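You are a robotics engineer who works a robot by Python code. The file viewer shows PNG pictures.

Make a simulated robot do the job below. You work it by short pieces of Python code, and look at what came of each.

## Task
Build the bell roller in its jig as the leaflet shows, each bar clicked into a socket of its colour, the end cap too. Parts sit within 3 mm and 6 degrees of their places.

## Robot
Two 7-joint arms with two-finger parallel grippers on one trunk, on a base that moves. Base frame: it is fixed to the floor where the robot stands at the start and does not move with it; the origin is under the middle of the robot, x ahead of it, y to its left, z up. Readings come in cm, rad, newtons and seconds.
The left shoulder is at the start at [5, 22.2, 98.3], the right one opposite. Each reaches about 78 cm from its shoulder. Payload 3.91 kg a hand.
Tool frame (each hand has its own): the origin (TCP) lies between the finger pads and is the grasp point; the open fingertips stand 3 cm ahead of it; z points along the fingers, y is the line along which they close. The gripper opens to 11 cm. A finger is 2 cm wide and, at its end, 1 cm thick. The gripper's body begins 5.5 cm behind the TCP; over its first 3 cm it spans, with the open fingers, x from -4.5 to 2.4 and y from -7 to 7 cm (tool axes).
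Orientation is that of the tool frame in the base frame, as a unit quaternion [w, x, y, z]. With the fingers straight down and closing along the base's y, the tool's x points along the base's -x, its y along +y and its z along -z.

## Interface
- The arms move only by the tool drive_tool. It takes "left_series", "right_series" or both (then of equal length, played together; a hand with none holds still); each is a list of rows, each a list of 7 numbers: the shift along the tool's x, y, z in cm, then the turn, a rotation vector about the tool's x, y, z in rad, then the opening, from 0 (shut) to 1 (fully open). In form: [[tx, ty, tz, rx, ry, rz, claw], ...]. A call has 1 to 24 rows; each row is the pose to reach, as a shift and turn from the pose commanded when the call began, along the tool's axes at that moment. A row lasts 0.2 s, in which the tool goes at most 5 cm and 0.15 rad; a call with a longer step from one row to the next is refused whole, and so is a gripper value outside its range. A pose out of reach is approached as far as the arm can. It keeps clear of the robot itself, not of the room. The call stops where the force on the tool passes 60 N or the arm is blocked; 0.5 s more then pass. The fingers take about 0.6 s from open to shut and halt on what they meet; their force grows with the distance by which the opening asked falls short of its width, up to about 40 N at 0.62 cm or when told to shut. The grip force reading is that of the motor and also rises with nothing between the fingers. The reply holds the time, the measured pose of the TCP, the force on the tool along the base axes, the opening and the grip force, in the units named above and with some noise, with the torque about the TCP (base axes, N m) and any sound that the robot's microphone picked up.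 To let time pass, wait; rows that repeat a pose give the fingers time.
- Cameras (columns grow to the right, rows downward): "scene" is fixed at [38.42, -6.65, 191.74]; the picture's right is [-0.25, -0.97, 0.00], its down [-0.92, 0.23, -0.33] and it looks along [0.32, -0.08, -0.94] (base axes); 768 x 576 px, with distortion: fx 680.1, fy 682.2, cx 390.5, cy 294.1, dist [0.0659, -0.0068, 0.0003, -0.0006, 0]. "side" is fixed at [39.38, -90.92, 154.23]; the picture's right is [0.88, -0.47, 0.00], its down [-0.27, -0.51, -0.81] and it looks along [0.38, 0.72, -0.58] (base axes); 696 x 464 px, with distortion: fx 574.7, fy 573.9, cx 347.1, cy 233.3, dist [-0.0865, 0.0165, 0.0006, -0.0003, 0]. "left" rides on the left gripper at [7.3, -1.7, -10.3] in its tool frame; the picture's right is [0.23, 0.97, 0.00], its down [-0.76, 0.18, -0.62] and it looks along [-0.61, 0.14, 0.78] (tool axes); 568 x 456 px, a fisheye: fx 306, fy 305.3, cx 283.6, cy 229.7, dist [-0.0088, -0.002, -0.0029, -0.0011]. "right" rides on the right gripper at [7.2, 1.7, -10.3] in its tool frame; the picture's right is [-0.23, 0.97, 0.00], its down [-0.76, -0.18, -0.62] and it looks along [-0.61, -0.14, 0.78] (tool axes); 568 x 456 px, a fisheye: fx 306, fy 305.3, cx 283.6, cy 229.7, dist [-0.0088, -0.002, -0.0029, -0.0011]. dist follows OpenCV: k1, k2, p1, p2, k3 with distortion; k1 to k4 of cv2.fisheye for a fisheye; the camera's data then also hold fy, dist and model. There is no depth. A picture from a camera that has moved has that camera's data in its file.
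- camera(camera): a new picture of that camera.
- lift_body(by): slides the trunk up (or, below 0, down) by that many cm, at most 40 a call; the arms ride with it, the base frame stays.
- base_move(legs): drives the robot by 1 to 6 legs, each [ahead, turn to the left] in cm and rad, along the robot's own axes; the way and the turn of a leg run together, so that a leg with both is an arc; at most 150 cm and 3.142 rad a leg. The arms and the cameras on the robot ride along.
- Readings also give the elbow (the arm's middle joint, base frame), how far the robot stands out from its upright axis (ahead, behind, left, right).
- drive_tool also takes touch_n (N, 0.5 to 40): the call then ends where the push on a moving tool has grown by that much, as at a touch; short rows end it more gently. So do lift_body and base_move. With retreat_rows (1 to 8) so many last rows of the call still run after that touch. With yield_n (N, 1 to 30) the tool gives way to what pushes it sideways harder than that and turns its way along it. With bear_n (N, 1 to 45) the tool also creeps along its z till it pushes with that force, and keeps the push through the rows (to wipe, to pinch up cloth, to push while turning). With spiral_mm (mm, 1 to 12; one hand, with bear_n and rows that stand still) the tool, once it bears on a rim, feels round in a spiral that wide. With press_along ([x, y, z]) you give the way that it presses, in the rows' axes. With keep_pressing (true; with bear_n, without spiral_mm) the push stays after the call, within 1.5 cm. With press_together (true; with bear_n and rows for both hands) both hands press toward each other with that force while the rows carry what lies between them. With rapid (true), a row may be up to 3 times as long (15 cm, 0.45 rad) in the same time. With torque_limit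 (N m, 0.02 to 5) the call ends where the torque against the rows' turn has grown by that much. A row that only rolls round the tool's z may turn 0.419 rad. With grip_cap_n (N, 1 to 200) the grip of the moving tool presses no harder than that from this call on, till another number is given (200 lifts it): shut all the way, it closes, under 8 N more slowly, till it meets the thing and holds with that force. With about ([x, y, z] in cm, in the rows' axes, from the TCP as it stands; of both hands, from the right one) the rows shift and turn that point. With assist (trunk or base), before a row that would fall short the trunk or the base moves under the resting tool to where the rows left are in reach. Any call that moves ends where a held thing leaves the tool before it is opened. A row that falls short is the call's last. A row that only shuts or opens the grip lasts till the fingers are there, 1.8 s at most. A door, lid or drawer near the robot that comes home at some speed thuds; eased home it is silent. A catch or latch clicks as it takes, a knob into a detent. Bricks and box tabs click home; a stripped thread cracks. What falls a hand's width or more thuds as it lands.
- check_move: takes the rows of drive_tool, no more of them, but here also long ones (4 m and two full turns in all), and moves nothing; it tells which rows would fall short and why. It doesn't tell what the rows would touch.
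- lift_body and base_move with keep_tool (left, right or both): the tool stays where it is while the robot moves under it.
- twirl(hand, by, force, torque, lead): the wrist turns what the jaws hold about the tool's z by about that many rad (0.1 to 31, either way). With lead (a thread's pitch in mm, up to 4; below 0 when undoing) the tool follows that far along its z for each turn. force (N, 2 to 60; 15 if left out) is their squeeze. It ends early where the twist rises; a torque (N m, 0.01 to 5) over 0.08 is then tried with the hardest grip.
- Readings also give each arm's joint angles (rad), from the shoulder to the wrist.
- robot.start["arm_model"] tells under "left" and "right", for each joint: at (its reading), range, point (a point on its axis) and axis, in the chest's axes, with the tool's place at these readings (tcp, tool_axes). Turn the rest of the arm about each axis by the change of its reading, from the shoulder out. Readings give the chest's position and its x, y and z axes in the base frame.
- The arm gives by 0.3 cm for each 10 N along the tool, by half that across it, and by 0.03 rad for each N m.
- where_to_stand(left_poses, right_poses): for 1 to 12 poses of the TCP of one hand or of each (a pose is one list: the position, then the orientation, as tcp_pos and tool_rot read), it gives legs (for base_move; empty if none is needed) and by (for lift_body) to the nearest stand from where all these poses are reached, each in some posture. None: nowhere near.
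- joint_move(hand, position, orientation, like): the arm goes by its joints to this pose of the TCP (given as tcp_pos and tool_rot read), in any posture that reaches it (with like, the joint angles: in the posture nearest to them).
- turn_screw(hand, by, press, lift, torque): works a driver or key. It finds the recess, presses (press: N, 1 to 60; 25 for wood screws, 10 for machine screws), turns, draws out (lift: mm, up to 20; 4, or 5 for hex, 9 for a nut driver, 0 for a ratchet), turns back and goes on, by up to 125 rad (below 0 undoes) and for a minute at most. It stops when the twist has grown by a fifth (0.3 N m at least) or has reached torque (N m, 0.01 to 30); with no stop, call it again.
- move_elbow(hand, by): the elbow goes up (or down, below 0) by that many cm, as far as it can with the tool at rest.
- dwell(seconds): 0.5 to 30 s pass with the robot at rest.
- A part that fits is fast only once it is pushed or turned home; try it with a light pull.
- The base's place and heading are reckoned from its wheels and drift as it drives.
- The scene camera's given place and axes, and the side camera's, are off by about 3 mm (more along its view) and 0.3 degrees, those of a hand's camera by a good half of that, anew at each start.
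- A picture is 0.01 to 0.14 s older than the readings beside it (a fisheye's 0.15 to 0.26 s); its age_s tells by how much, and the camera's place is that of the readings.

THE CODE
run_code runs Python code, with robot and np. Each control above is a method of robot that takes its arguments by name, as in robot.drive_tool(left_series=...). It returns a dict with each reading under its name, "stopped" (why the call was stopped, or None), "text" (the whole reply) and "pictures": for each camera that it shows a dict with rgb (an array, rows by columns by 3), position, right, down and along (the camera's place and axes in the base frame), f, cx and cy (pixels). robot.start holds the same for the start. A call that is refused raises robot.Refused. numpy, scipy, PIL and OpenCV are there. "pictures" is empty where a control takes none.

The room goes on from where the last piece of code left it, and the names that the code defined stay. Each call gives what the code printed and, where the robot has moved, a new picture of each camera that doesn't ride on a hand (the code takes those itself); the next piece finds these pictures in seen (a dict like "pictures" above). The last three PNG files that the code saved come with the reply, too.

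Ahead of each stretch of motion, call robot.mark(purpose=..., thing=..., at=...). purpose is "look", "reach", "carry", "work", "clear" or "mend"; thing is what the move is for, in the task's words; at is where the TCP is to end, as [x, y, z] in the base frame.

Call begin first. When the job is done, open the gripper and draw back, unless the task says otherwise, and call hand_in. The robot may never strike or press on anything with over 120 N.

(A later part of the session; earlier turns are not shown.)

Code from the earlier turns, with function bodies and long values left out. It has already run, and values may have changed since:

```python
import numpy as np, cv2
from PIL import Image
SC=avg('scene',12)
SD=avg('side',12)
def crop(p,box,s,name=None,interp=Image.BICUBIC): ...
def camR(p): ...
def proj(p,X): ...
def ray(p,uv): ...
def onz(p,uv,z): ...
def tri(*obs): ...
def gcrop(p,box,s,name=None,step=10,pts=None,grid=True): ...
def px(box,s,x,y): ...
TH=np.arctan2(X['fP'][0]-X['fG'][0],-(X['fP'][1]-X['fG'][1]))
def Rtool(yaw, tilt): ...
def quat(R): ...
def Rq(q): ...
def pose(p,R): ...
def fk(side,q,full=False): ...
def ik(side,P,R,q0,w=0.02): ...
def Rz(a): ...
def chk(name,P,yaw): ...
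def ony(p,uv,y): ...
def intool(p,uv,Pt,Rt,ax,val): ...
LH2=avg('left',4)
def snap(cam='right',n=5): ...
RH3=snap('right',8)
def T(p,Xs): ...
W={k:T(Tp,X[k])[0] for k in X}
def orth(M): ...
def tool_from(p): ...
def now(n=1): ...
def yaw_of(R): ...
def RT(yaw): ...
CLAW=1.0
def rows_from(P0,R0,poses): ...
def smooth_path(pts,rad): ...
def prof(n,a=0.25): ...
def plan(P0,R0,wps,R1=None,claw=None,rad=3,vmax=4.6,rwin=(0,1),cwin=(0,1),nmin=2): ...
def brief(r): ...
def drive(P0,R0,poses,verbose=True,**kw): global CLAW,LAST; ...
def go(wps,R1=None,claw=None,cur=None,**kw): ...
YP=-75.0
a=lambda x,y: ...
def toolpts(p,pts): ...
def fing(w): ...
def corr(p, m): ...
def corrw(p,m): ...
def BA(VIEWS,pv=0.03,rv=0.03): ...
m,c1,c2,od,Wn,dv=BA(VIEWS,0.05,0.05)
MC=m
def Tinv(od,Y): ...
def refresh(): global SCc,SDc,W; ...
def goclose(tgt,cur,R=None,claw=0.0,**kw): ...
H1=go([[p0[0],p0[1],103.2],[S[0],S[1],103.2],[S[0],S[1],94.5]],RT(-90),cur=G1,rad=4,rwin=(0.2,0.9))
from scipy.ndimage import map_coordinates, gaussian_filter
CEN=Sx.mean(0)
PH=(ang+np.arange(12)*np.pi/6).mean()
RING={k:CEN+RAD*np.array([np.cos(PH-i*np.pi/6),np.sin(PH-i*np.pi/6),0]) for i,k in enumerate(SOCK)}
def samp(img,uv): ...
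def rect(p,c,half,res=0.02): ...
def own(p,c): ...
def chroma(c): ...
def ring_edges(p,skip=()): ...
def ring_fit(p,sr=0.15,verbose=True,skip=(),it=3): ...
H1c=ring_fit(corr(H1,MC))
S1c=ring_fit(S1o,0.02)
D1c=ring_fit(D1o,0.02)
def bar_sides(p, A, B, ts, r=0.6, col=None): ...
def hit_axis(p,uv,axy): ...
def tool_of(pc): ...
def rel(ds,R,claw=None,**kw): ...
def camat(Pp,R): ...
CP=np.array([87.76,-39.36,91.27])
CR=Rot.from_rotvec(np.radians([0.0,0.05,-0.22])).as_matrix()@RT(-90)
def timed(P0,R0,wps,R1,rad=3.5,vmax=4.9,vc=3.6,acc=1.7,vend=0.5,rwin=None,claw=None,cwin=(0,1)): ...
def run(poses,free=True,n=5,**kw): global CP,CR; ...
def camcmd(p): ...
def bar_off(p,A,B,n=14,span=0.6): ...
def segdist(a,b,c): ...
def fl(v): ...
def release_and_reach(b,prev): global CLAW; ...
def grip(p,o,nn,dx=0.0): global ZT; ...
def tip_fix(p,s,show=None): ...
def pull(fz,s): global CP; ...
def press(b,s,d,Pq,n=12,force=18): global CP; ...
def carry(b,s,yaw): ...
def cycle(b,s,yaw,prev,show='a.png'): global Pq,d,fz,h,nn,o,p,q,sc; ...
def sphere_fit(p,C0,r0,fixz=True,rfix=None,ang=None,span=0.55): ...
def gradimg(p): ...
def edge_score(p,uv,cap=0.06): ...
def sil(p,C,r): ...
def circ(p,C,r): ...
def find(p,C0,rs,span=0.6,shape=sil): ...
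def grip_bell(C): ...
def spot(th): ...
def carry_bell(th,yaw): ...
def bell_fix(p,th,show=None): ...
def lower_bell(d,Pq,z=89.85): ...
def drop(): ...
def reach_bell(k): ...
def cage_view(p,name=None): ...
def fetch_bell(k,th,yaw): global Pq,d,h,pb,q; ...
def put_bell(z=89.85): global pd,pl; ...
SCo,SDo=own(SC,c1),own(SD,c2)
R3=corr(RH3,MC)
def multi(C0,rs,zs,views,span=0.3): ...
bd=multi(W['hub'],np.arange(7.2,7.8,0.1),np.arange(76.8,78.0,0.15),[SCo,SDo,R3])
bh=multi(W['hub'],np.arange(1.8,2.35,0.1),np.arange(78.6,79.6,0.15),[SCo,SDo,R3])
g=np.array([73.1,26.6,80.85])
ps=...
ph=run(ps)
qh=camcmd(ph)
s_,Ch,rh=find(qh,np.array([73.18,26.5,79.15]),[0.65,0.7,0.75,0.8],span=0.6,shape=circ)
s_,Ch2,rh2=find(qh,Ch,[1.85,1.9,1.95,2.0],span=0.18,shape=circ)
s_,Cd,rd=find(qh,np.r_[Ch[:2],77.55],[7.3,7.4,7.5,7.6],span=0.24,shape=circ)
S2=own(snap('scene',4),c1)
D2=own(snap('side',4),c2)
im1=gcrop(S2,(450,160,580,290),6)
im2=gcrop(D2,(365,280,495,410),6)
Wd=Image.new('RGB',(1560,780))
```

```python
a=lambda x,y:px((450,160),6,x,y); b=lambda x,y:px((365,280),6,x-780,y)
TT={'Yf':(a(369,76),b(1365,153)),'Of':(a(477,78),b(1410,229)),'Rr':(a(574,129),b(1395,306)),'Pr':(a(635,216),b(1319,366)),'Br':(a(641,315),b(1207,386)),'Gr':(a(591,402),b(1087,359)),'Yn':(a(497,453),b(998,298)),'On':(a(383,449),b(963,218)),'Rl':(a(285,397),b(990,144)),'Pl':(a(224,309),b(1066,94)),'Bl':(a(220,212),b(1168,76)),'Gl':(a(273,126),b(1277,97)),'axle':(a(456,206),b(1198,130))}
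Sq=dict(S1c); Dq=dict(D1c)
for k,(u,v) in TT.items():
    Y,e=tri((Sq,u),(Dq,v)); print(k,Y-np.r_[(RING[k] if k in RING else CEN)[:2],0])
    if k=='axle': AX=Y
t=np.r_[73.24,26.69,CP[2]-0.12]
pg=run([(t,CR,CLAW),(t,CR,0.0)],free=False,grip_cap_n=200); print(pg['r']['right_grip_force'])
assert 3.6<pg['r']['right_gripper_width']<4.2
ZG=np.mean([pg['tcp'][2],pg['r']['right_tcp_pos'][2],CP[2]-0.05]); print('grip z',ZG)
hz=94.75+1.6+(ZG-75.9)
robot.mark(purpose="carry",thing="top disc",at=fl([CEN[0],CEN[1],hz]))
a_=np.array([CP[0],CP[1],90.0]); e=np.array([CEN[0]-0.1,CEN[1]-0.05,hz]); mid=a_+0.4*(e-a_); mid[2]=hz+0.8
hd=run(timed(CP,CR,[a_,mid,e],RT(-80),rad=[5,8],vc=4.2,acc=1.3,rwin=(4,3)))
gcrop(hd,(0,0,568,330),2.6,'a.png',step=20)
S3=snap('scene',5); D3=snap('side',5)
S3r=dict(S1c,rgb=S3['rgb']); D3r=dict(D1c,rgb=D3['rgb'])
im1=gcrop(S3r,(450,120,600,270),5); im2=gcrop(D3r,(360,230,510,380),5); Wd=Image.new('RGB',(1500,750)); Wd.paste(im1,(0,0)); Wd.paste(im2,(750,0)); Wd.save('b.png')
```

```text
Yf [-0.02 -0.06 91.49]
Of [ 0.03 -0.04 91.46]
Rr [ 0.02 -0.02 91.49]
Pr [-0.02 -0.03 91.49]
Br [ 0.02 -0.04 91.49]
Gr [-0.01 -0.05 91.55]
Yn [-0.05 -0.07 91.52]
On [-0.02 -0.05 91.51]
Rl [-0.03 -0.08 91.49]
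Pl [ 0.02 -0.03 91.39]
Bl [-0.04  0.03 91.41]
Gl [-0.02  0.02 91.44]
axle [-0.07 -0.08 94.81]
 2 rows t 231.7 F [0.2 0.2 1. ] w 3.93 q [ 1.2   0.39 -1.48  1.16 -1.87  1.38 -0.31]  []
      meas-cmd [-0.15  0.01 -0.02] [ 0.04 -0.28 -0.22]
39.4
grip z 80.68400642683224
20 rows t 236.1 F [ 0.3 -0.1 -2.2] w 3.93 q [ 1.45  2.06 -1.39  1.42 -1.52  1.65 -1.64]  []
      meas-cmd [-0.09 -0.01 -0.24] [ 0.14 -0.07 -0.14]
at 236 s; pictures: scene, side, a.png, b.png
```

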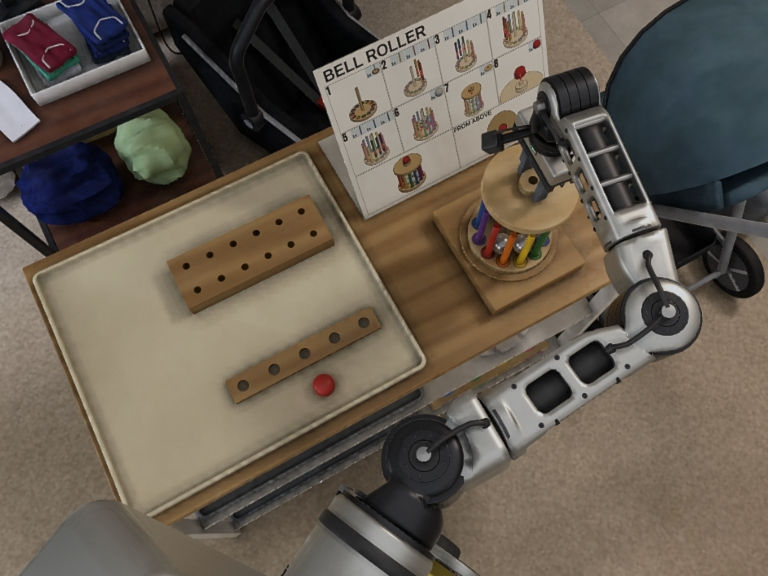

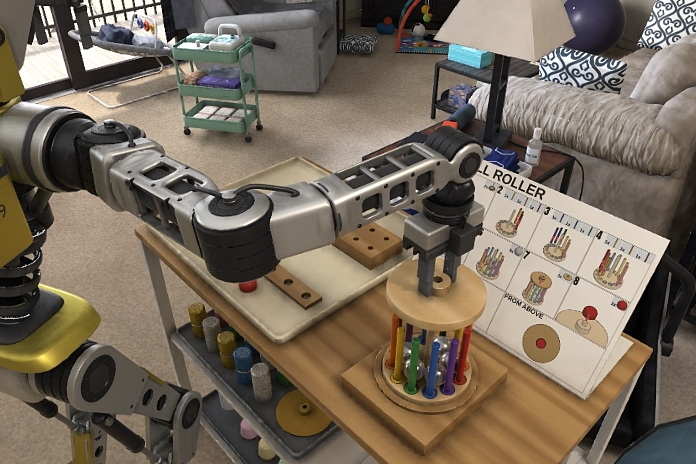

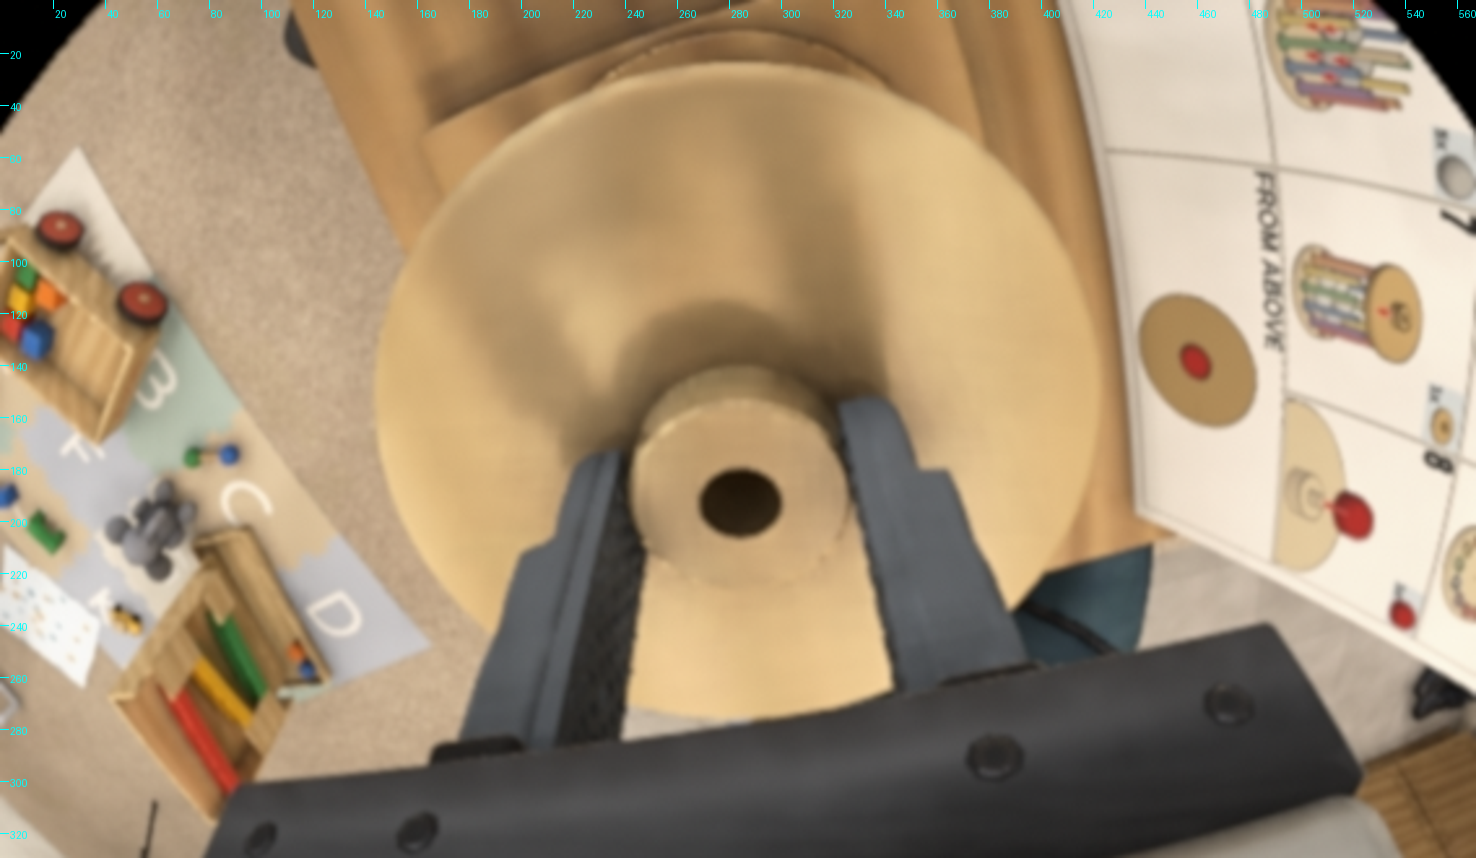

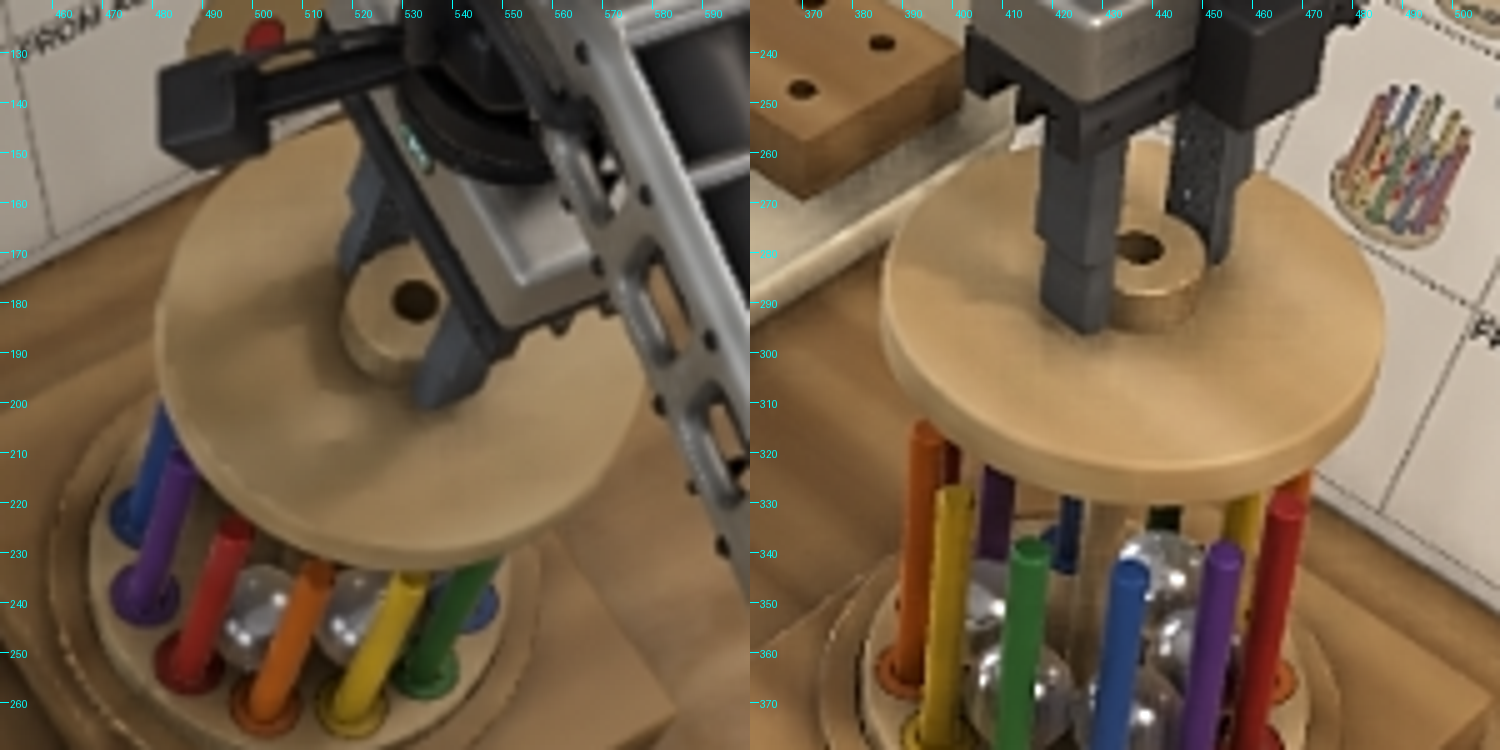

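```python
def darkc(p,uv,rad=4.5):
    u,v=uv
    for _ in range(4):
        yy,xx=np.mgrid[int(v)-8:int(v)+9,int(u)-8:int(u)+9]; g=p['rgb'][yy,xx].mean(-1); m_=(np.hypot(xx-u,yy-v)<rad)
        w=np.clip(0.5*(np.percentile(g[m_],90)+g[m_].min())+15-g,0,30)*m_; u,v=(w*xx).sum()/w.sum(),(w*yy).sum()/w.sum()
    return np.array([u,v])
u=px((450,120),5,416,301); v=px((360,230),5,1139-750,247)
print(u,darkc(S3r,u,5.2),v,darkc(D3r,v,5.0))
Y,e=tri((S3r,u),(D3r,v)); print('hole',Y,e,'axle',AX,'diff',AX[:2]-Y[:2])
best=max(((np.mean([edge_score(p,circ(p,np.r_[Y[:2]+[dx,dy],z],0.7),0.1) for p in(S3r,D3r)]),dx,dy,z) for dx in np.arange(-.2,.21,.03) for dy in np.arange(-.2,.21,.03) for z in Y[2]+np.arange(-.2,.21,.05))); print(best)
bb=multi(Y,[7.3,7.4,7.5],Y[2]-1.6+np.arange(-.2,.21,.1),[S3r,D3r],span=0.3); print(bb)
print(CP,hd['tcp'],hd['r']['right_tcp_pos'])
```

```text
[532.7 179.7] [532.61 179.78] [437.3 278.9] [437.28 279.11]
hole [ 81.9  -39.74  99.43] [array([-0.  ,  0.02]), array([ 0.02, -0.01])] axle [ 81.99 -39.55  94.81] diff [0.09 0.19]
(np.float64(0.9956068238950697), np.float64(0.15999999999999998), np.float64(0.009999999999999981), np.float64(99.33181161074127))
(np.float64(0.6525116567274143), array([ 81.9 , -39.84,  97.63]), 7.4)
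[ 81.94 -39.52 101.09] [ 81.88 -39.53 100.89] [81.85, -39.53, 100.89]
at 236 s; pictures: none, as the robot has not moved
```

```python
robot.mark(purpose="carry",thing="top disc",at=fl([CEN[0],CEN[1],95.0]))
t=CP+[0.06,0.2,0]; CP0=t.copy(); z_h=np.mean([hd['tcp'][2],hd['r']['right_tcp_pos'][2]])
ps=[(t+[0,0,-z],CR,0.0) for z in (0.4,1.0,1.5,2.0,2.5,3.0,3.5,4.0,4.5,5.0,5.4,5.8,6.2,6.6,7.0)]
pt_=run(ps,free=False,touch_n=6); print(brief(pt_['r']))
zz=np.mean([pt_['tcp'][2],pt_['r']['right_tcp_pos'][2]]); print('sank',z_h-zz)
CP=CP0+[0,0,zz-z_h]
S3=snap('scene',4); D3=snap('side',4)
S3r=dict(S1c,rgb=S3['rgb']); D3r=dict(D1c,rgb=D3['rgb'])
im1=gcrop(S3r,(450,130,600,280),5); im2=gcrop(D3r,(360,250,510,400),5); Wd=Image.new('RGB',(1500,750)); Wd.paste(im1,(0,0)); Wd.paste(im2,(750,0)); Wd.save('b.png')
gcrop(pt_,(130,10,440,290),3,'a.png',step=20)
```

```text
15 rows t 238.9 F [0.6 0.5 1. ] w 3.93 q [ 1.46  2.06 -1.54  1.43 -1.51  1.51 -1.64] STOP stopped in row 11 (right hand): the force on the tool changed by as much as was asked; the commanded pose now lies on the row's line, as far along as the tool got []
      meas-cmd [-0.13 -0.05  2.46] [ 0.13 -0.25 -0.14]
t: 238.9 | right_tcp_pos: [81.93, -39.35, 96.45] | right_force: [0.6, 0.5, 1.0] | right_moment: [-0.04, -0.12, -0.01] | right_gripper_width: 3.93 | right_grip_force: 40.4 | right_joint angles: [1.459, 2.059, -1.536, 1.433, -1.508, 1.511, -1.635] | right joints allow a turn about the tool's z of: [4.538, -1.222] | stopped in row 11 (right hand): the force on the tool changed by as much as was asked; the commanded pose now lies on the row's line, as far along as the tool got
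sank 4.344849720243715
at 239 s; pictures: scene, side, b.png, a.png
```

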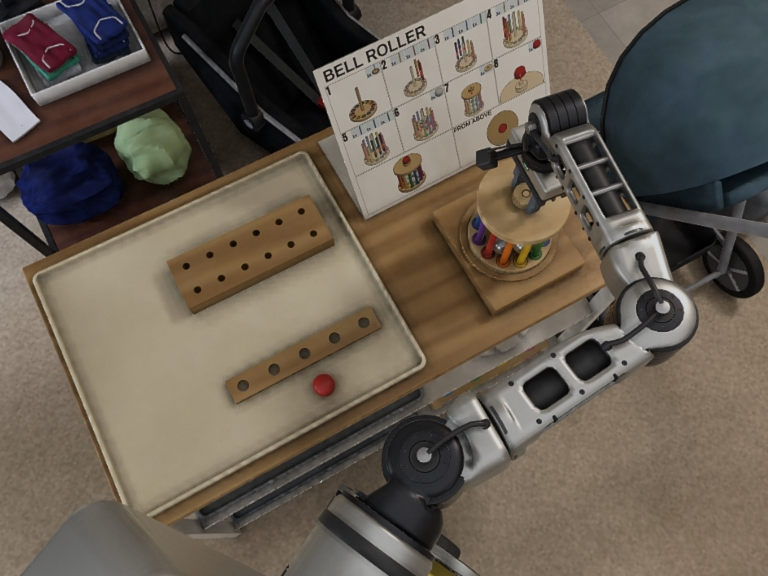

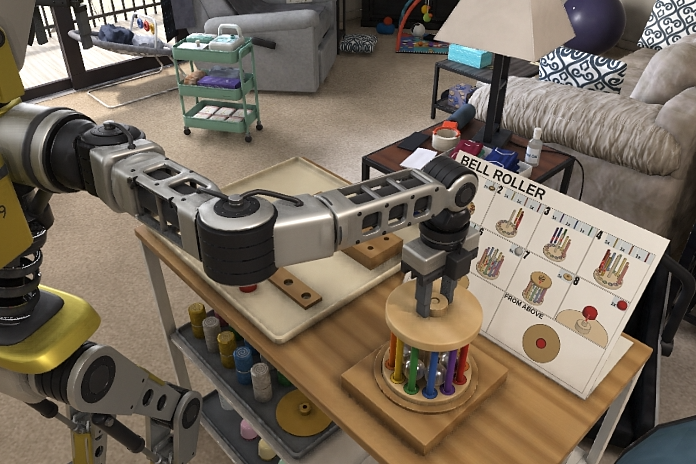

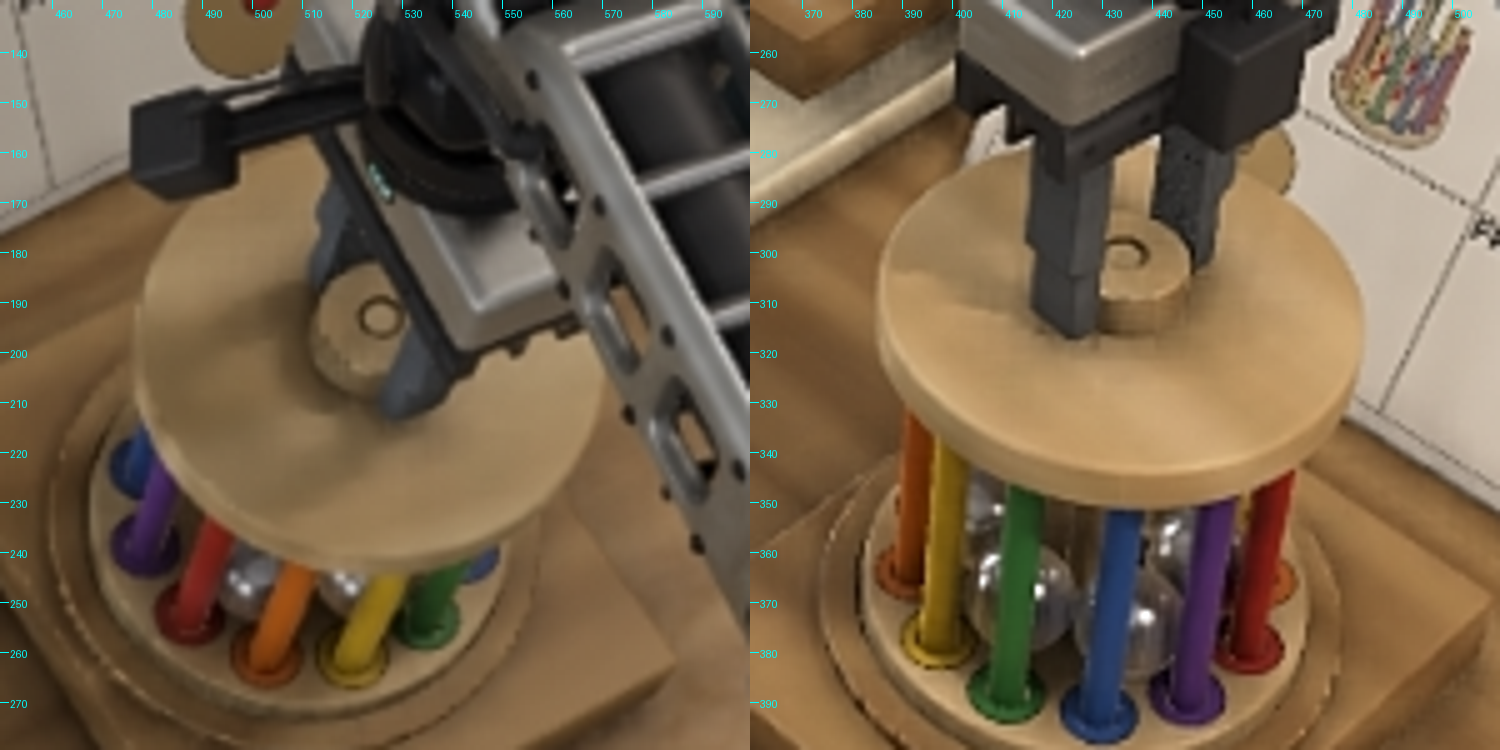

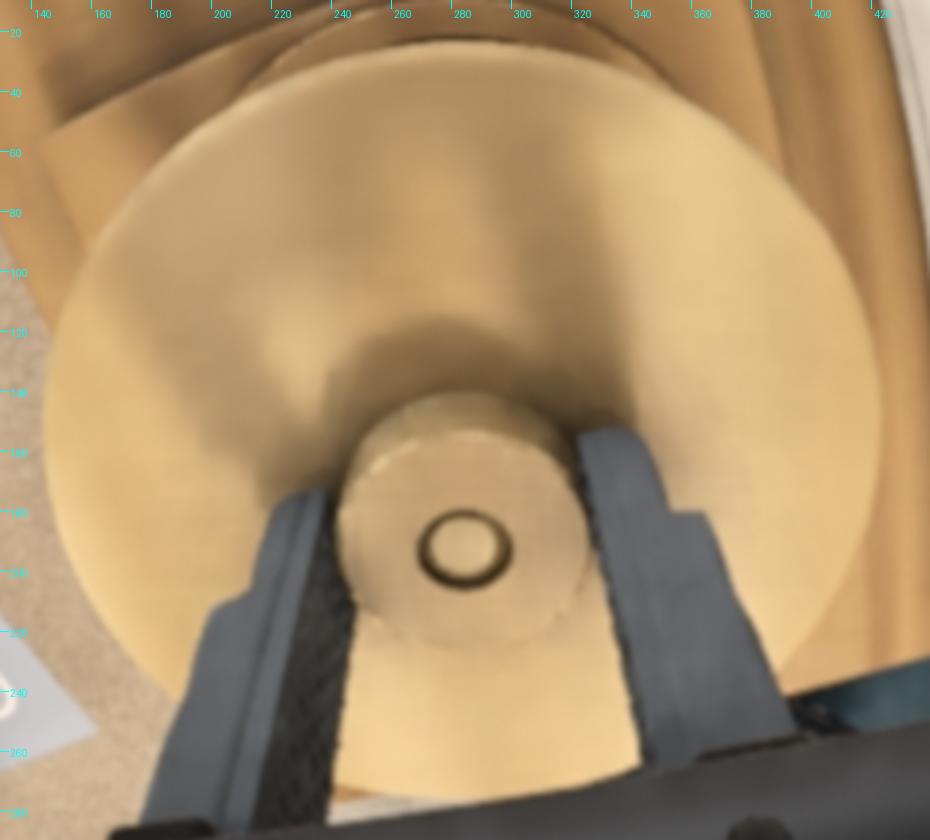

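```python
def enh(im):
    g=im.mean(-1); h_=g/gaussian_filter(g,45); return np.clip(128+(h_-1)*1400,0,255).astype(np.uint8)
L2=dict(LH2); 
ims=[enh(rect(SCo,np.r_[73.2,26.55,77.55],8,0.032)),enh(rect(SCo,CEN,8,0.032)),enh(rect(SDo,np.r_[73.2,26.55,77.55],8,0.032))]
ims2=[enh(rect(qh,Cd,8,0.032)),enh(rect(H1c,CEN,8,0.032)),enh(rect(S3r,np.r_[CEN[:2],93.2],8,0.032))]
Image.fromarray(np.vstack([np.hstack(ims),np.hstack(ims2)])).save('a.png')
print(np.degrees(TH),np.degrees(od[2]),np.degrees(PH),yaw_of(pg['R']),yaw_of(pt_['R']))
```

```text
14.642991116600617 -0.7457300076499533 0.28818775293854326 -75.15982774867004 -80.13866868787328
at 239 s; pictures: a.png
```

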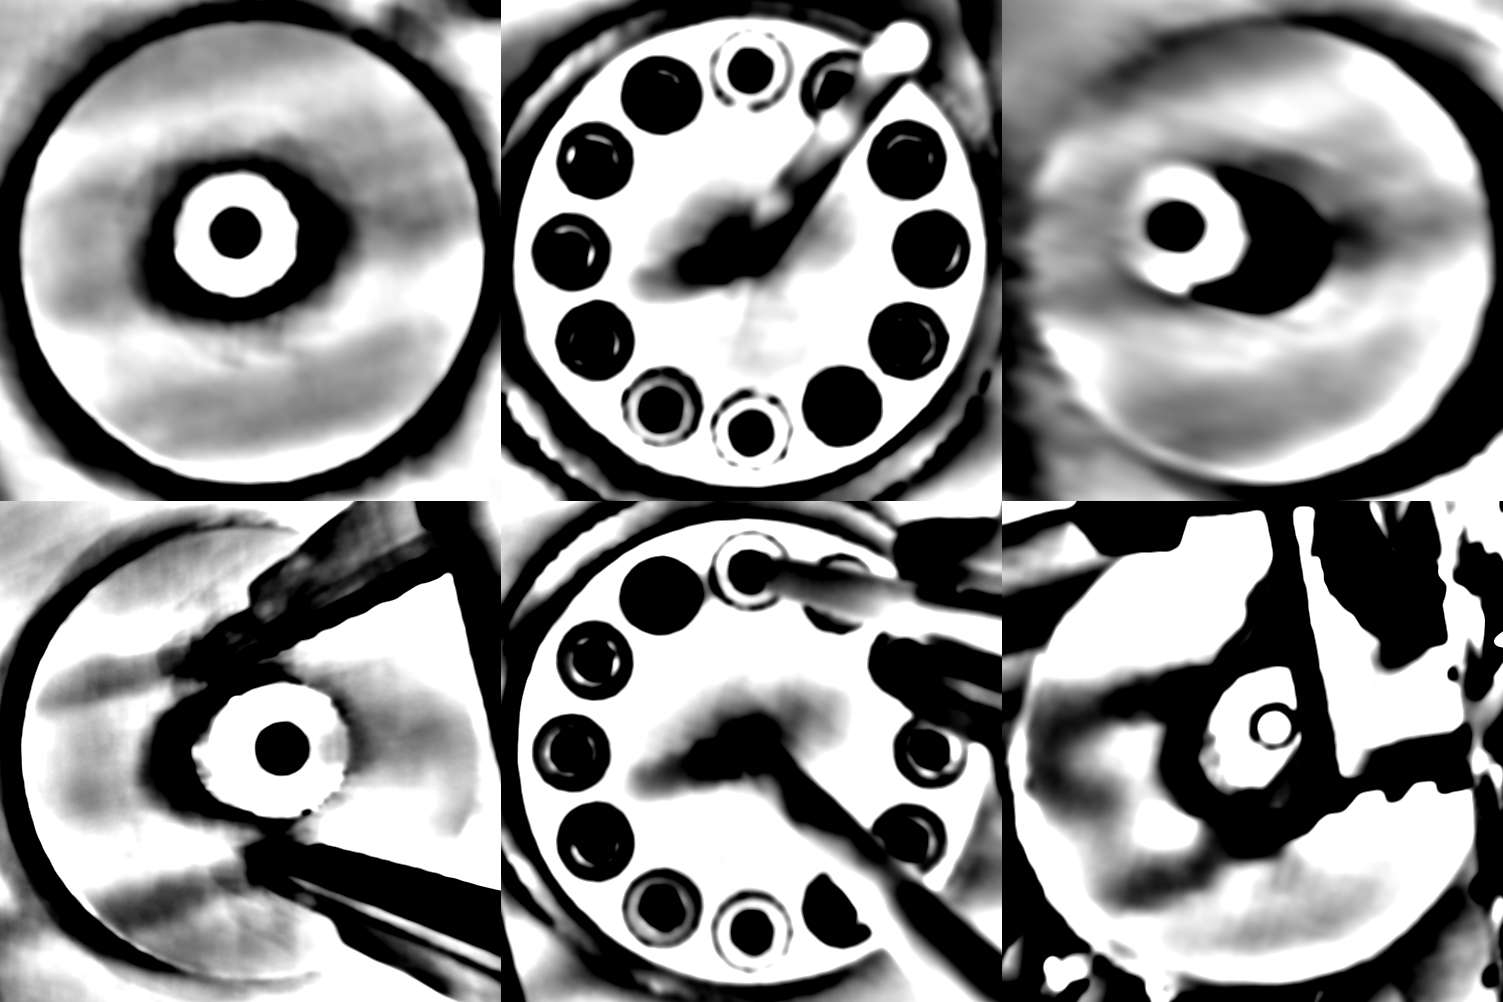

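```python
robot.mark(purpose="work",thing="top disc",at=fl([CEN[0],CEN[1],95.3]))
def turn_bear(degs,bear):
    global CP
    z0=zz; ps=[(CP,Rz(np.radians(a_))@CR,0.0) for a_ in degs]
    p=run(ps,free=False,bear_n=bear); print(brief(p['r'])); z1=np.mean([p['tcp'][2],p['r']['right_tcp_pos'][2]]); print('z',z1,'yaw',yaw_of(p['R']))
    return p,z1
pt2,z1=turn_bear([1,2,3,4,5,5,5],4)
gcrop(pt2,(130,10,440,290),3,'a.png',step=20)
```

```text
7 rows t 240.7 F [ 0.63  1.15 -1.65] w 3.93 q [ 1.46  2.05 -1.56  1.43 -1.51  1.49 -1.72]  []
      meas-cmd [ 0.02 -0.05 -0.99] [-0.21  0.08 -0.21]
t: 240.7 | right_tcp_pos: [82.02, -39.34, 95.68] | right_force: [-0.3, 1.5, -0.5] | right_mean force: [0.63, 1.15, -1.65] | right_moment: [0.04, 0.02, -0.08] | right_gripper_width: 3.93 | right_grip_force: 40.1 | right_joint angles: [1.456, 2.054, -1.559, 1.431, -1.506, 1.491, -1.719] | right joints allow a turn about the tool's z of: [4.712, -1.222]
z 95.74779311112556 yaw -75.25197032308648
at 241 s; pictures: scene, side, a.png
```

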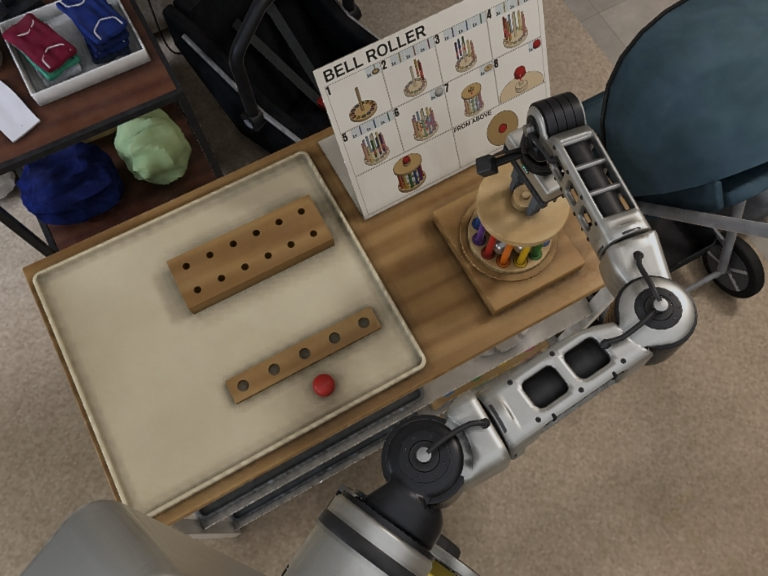

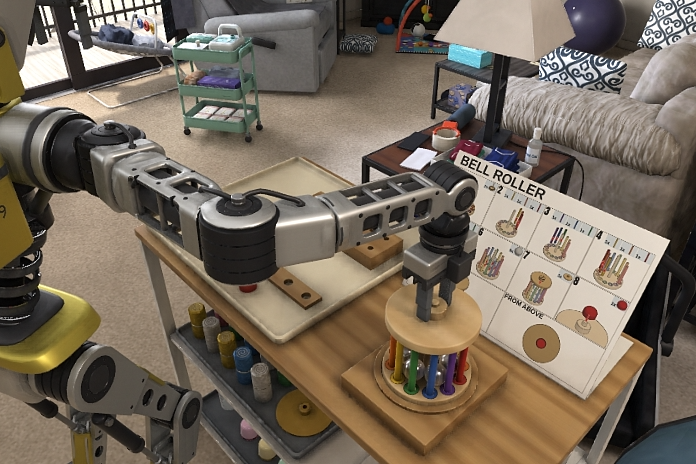

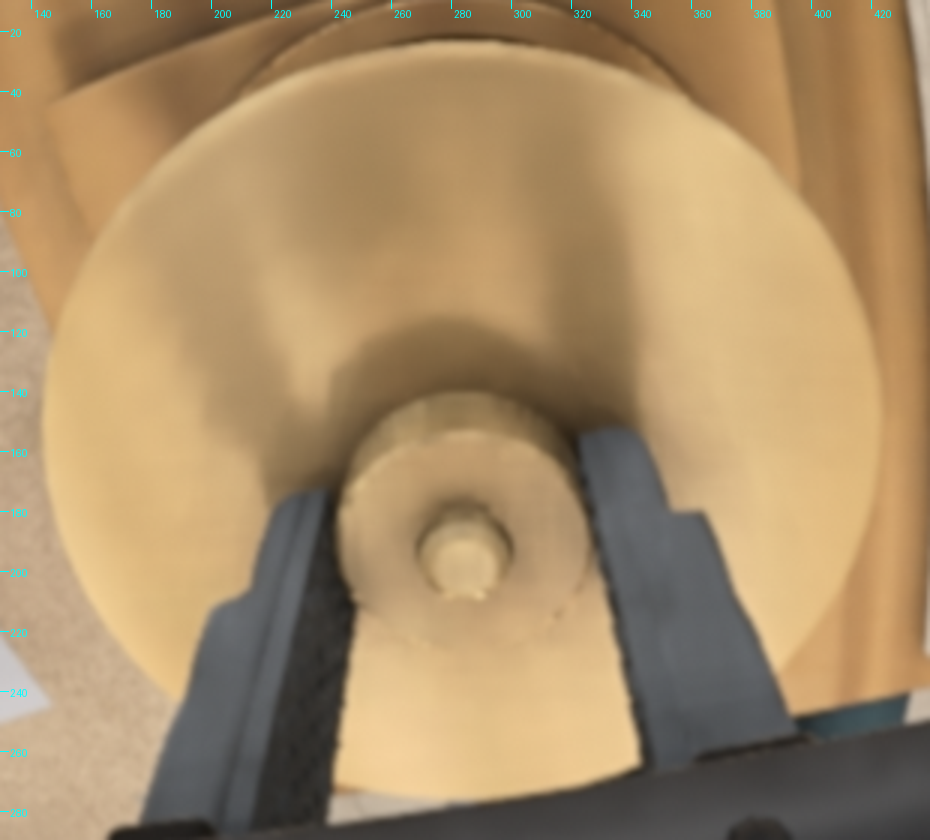

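```python
CP=CP+[0,0,z1-zz]; zz=z1
pt3,z1=turn_bear([-0.3]*7,14)
gcrop(pt3,(130,10,440,290),3,'a.png',step=20)
S3=snap('scene',4); D3=snap('side',4)
S3r=dict(S1c,rgb=S3['rgb']); D3r=dict(D1c,rgb=D3['rgb'])
im1=gcrop(S3r,(450,130,600,280),5); im2=gcrop(D3r,(360,260,510,410),5); Wd=Image.new('RGB',(1500,750)); Wd.paste(im1,(0,0)); Wd.paste(im2,(750,0)); Wd.save('b.png')
```

```text
7 rows t 242.3 F [-0.63  0.45 10.01] w 3.93 q [ 1.45  2.05 -1.58  1.43 -1.5   1.47 -1.72]  []
      meas-cmd [ 0.02 -0.06 -0.55] [-0.08 -0.19  0.13]
t: 242.3 | right_tcp_pos: [82.01, -39.36, 95.38] | right_force: [-0.8, 0.2, 9.1] | right_mean force: [-0.63, 0.45, 10.01] | right_moment: [0.03, 0.01, -0.03] | right_gripper_width: 3.93 | right_grip_force: 40.1 | right_joint angles: [1.452, 2.053, -1.576, 1.428, -1.501, 1.468, -1.723] | right joints allow a turn about the tool's z of: [4.712, -1.222]
z 95.38889267642058 yaw -75.1715230677439
at 242 s; pictures: scene, side, a.png, b.png
```

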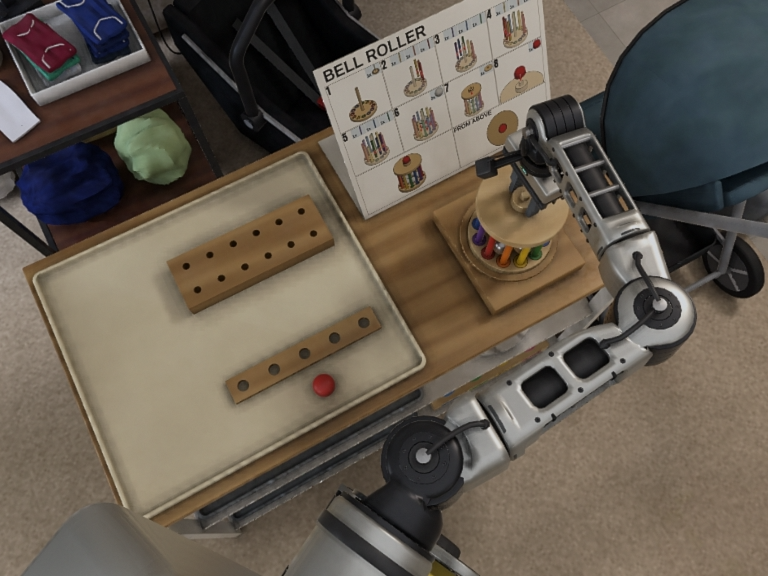

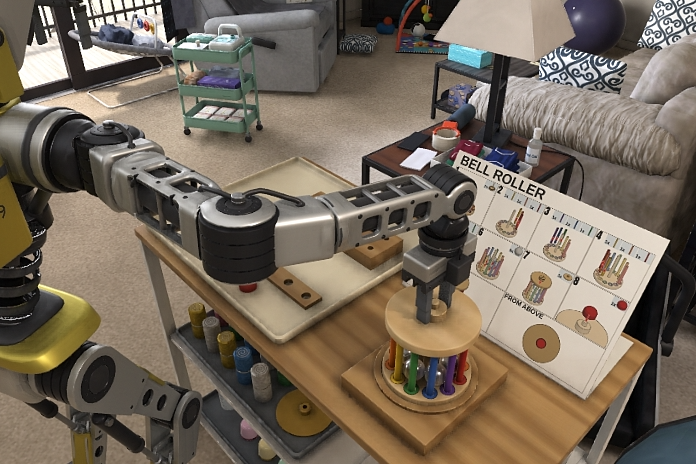

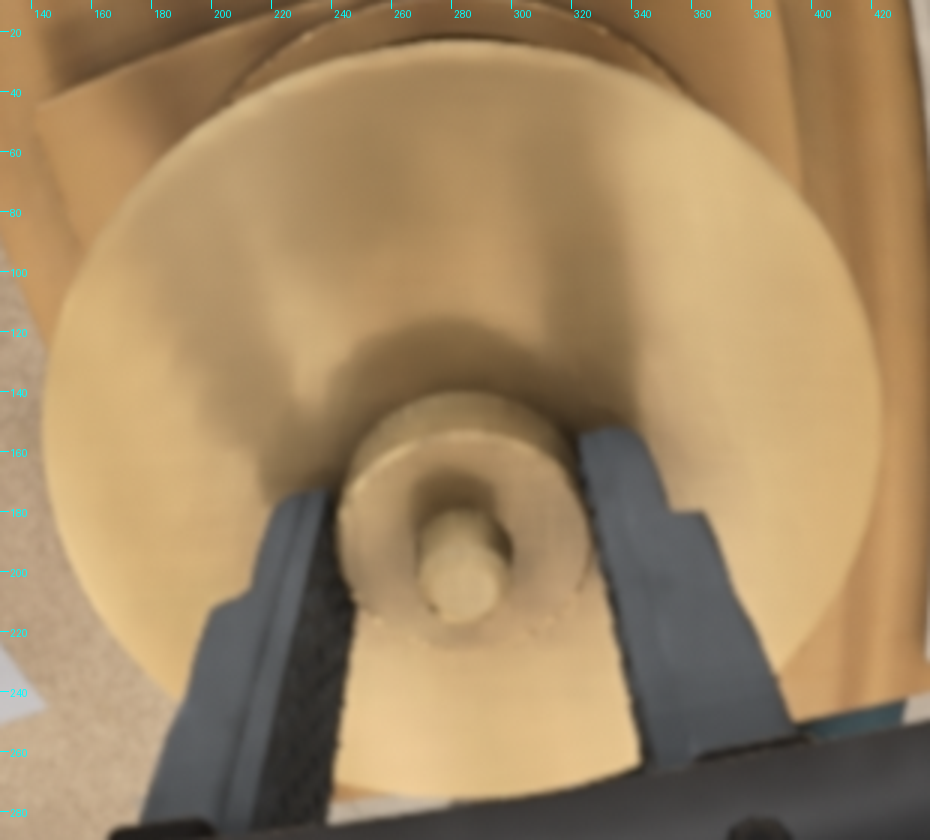

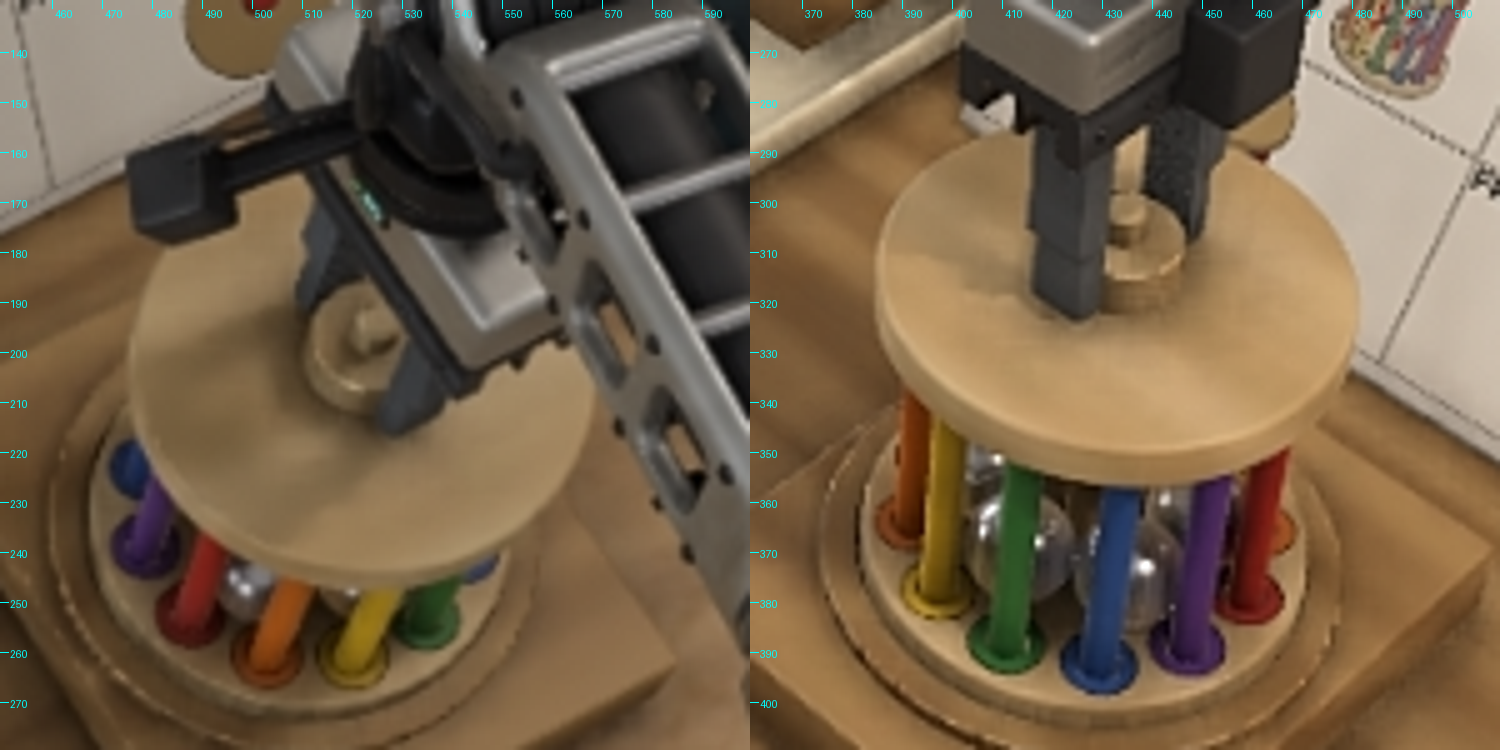

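```python
CR=Rz(np.radians(4.7))@CR
CP=np.array([82.0,-39.33,95.39-11/25+0.05])
print(yaw_of(CR))
g=np.array([63.62,-1.3,79.25]); YC=-135
robot.mark(purpose="clear",thing="top disc",at=fl(CP+[0,0,6]))
run([(CP+[0,0,0.4],CR,0.0),(CP+[0,0,0.4],CR,0.52)],free=False,n=1)
S3=snap('scene',4); D3=snap('side',4); AXv=now(4)
robot.mark(purpose="reach",thing="end cap",at=fl(g))
ps=timed(CP,CR,[[CP[0],CP[1],101.0],[g[0]+0.45*(CP[0]-g[0]),g[1]+0.45*(CP[1]-g[1]),98.5],[g[0],g[1],86.5],g],RT(YC),rad=[2.5,6,4],vc=3.9,rwin=(5,6))
ck=robot.check_move(right_series=rows_from(CP,CR,ps[:24]))['text']; print(len(ps),ck)
assert ck.startswith('every')
pc=run(ps); qc=camcmd(pc)
gcrop(pc,(150,60,420,300),4,'a.png',pts=np.vstack([circ(qc,np.r_[g[:2],75.9],1.9)[::3],circ(qc,np.r_[g[:2],77.2],1.9)[::3]]))
S4=snap('scene',4); D4=snap('side',4)
S4r=dict(S1c,rgb=S4['rgb']); D4r=dict(D1c,rgb=D4['rgb'])
im1=gcrop(S4r,(460,150,580,270),6); im2=gcrop(D4r,(375,270,495,390),6); Wd=Image.new('RGB',(1440,720)); Wd.paste(im1,(0,0)); Wd.paste(im2,(720,0)); Wd.save('b.png')
```

```text
-70.62170316151403
 2 rows t 243.0 F [-0.1  0.4  0.2] w 5.75 q [ 1.45  2.06 -1.58  1.44 -1.5   1.46 -1.72]  []
      meas-cmd [-0.12  0.01 -0.28] [-0.08 -0.15 -4.56]
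16 every row is in reach
16 rows t 246.7 F [-3.  -2.9 19.5] w 5.76 q [ 1.09  1.24 -1.71  2.16 -2.07  1.19  1.06]  []
      meas-cmd [3.05 1.37 0.29] [-0.59 -0.56 -4.87]
at 247 s; pictures: scene, side, a.png, b.png
```

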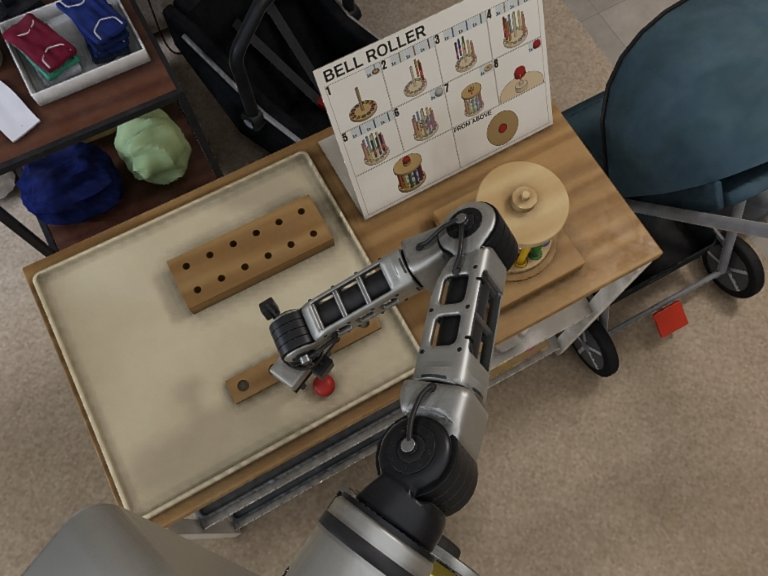

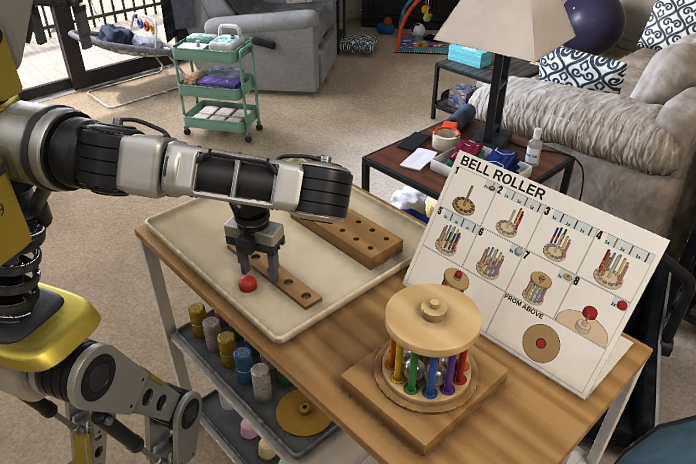

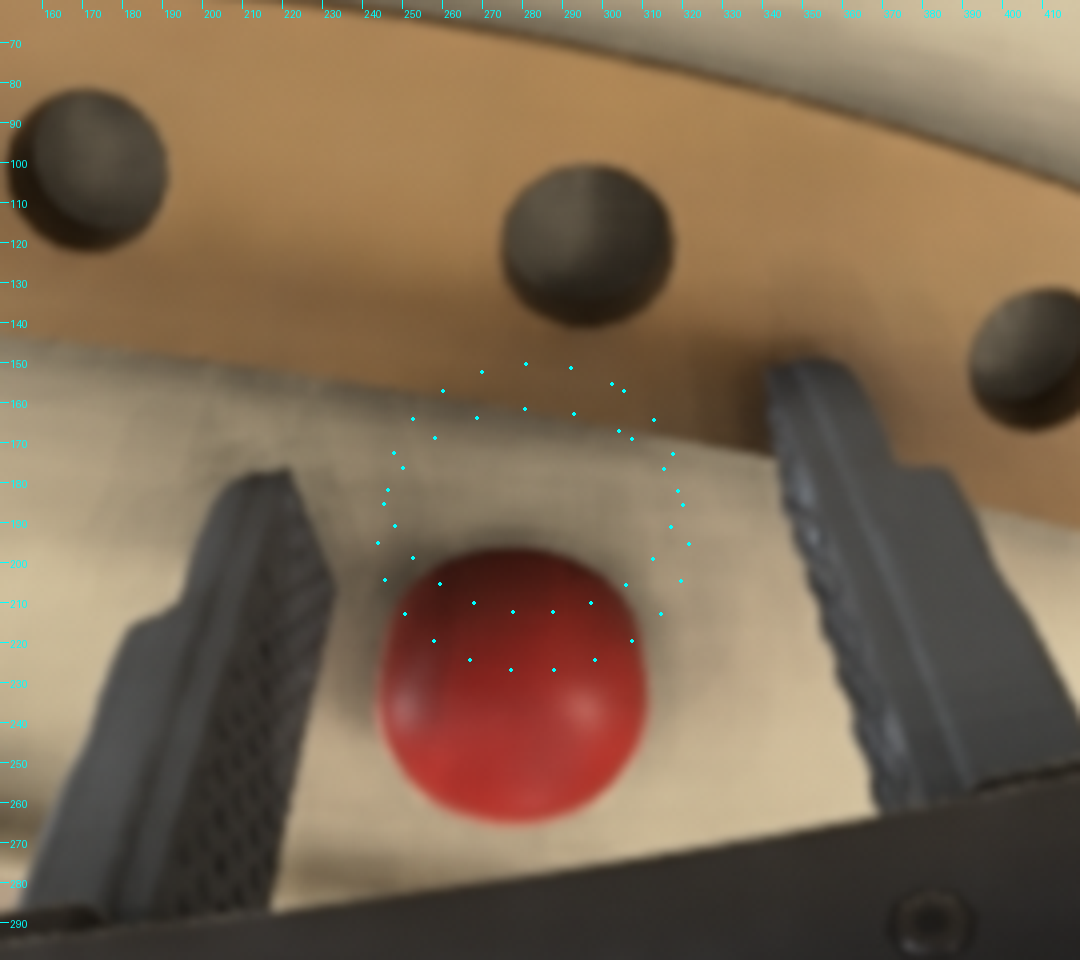

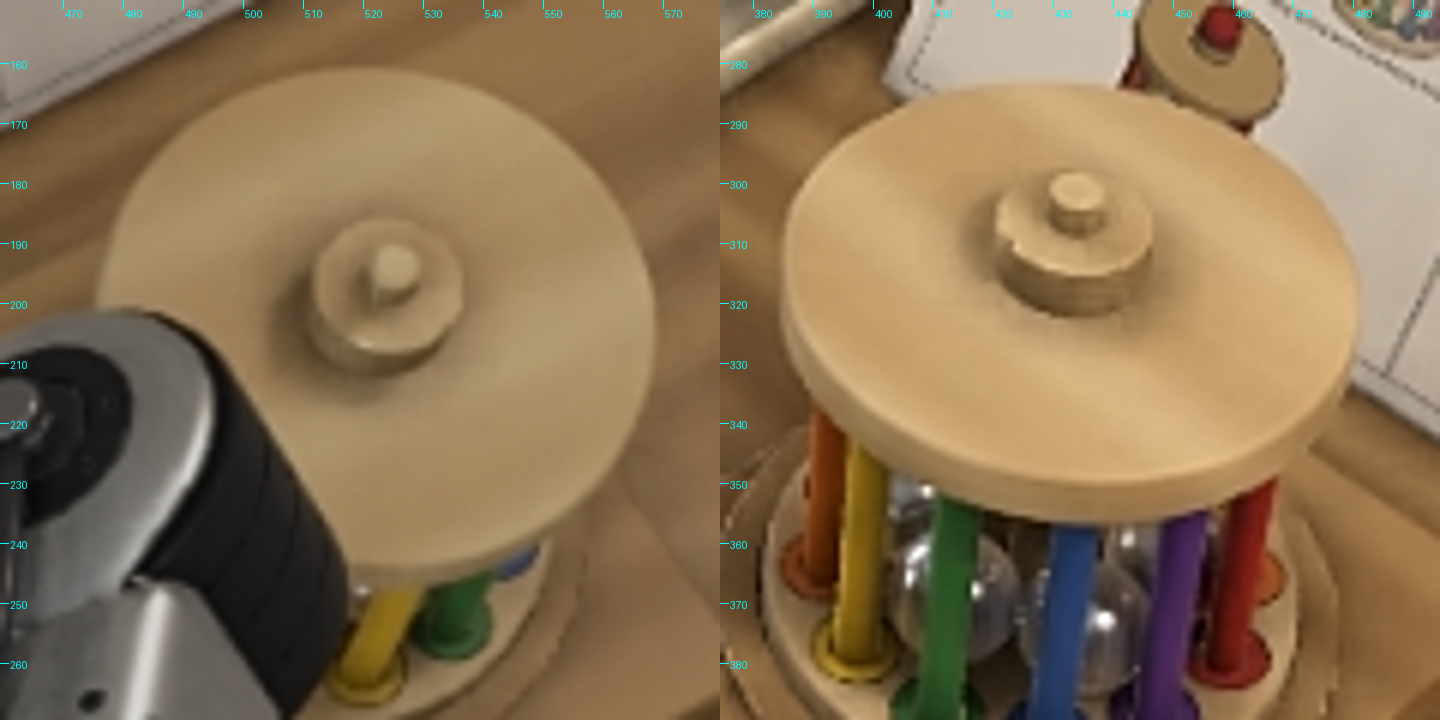

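```python
CR=Rz(np.radians(-4.75))@RT(YC); mp=(pc['tcp']+np.array(pc['r']['right_tcp_pos']))/2; print(mp)
CP=mp+[0.045,0.045,-19.5/25]
qm=corr(pc,MC); print(onz(qm,(277.3,230),77.0))
robot.mark(purpose="mend",thing="end cap",at=fl(g))
ps=timed(CP,CR,[[CP[0],CP[1],80.8],[g[0],g[1],80.8],g],RT(YC),rad=0.9,vmax=2.0,vc=1.4,acc=1.0,vend=0.3,rwin=(1.5,0.5))
pc=run(ps); qc=camcmd(pc)
gcrop(pc,(150,60,420,300),4,'a.png',pts=np.vstack([circ(qc,np.r_[g[:2],75.9],1.9)[::3],circ(qc,np.r_[g[:2],77.2],1.9)[::3]]))
```

```text
[66.67  0.07 79.54]
[63.73 -1.11 77.  ]
 5 rows t 248.0 F [ 0.7  0.8 -1.3] w 5.72 q [ 1.04  1.28 -1.72  2.26 -2.14  1.18  1.06]  []
      meas-cmd [ 0.06 -0.07  0.24] [ 0.05  0.14 -0.24]
at 248 s; pictures: scene, side, a.png
```

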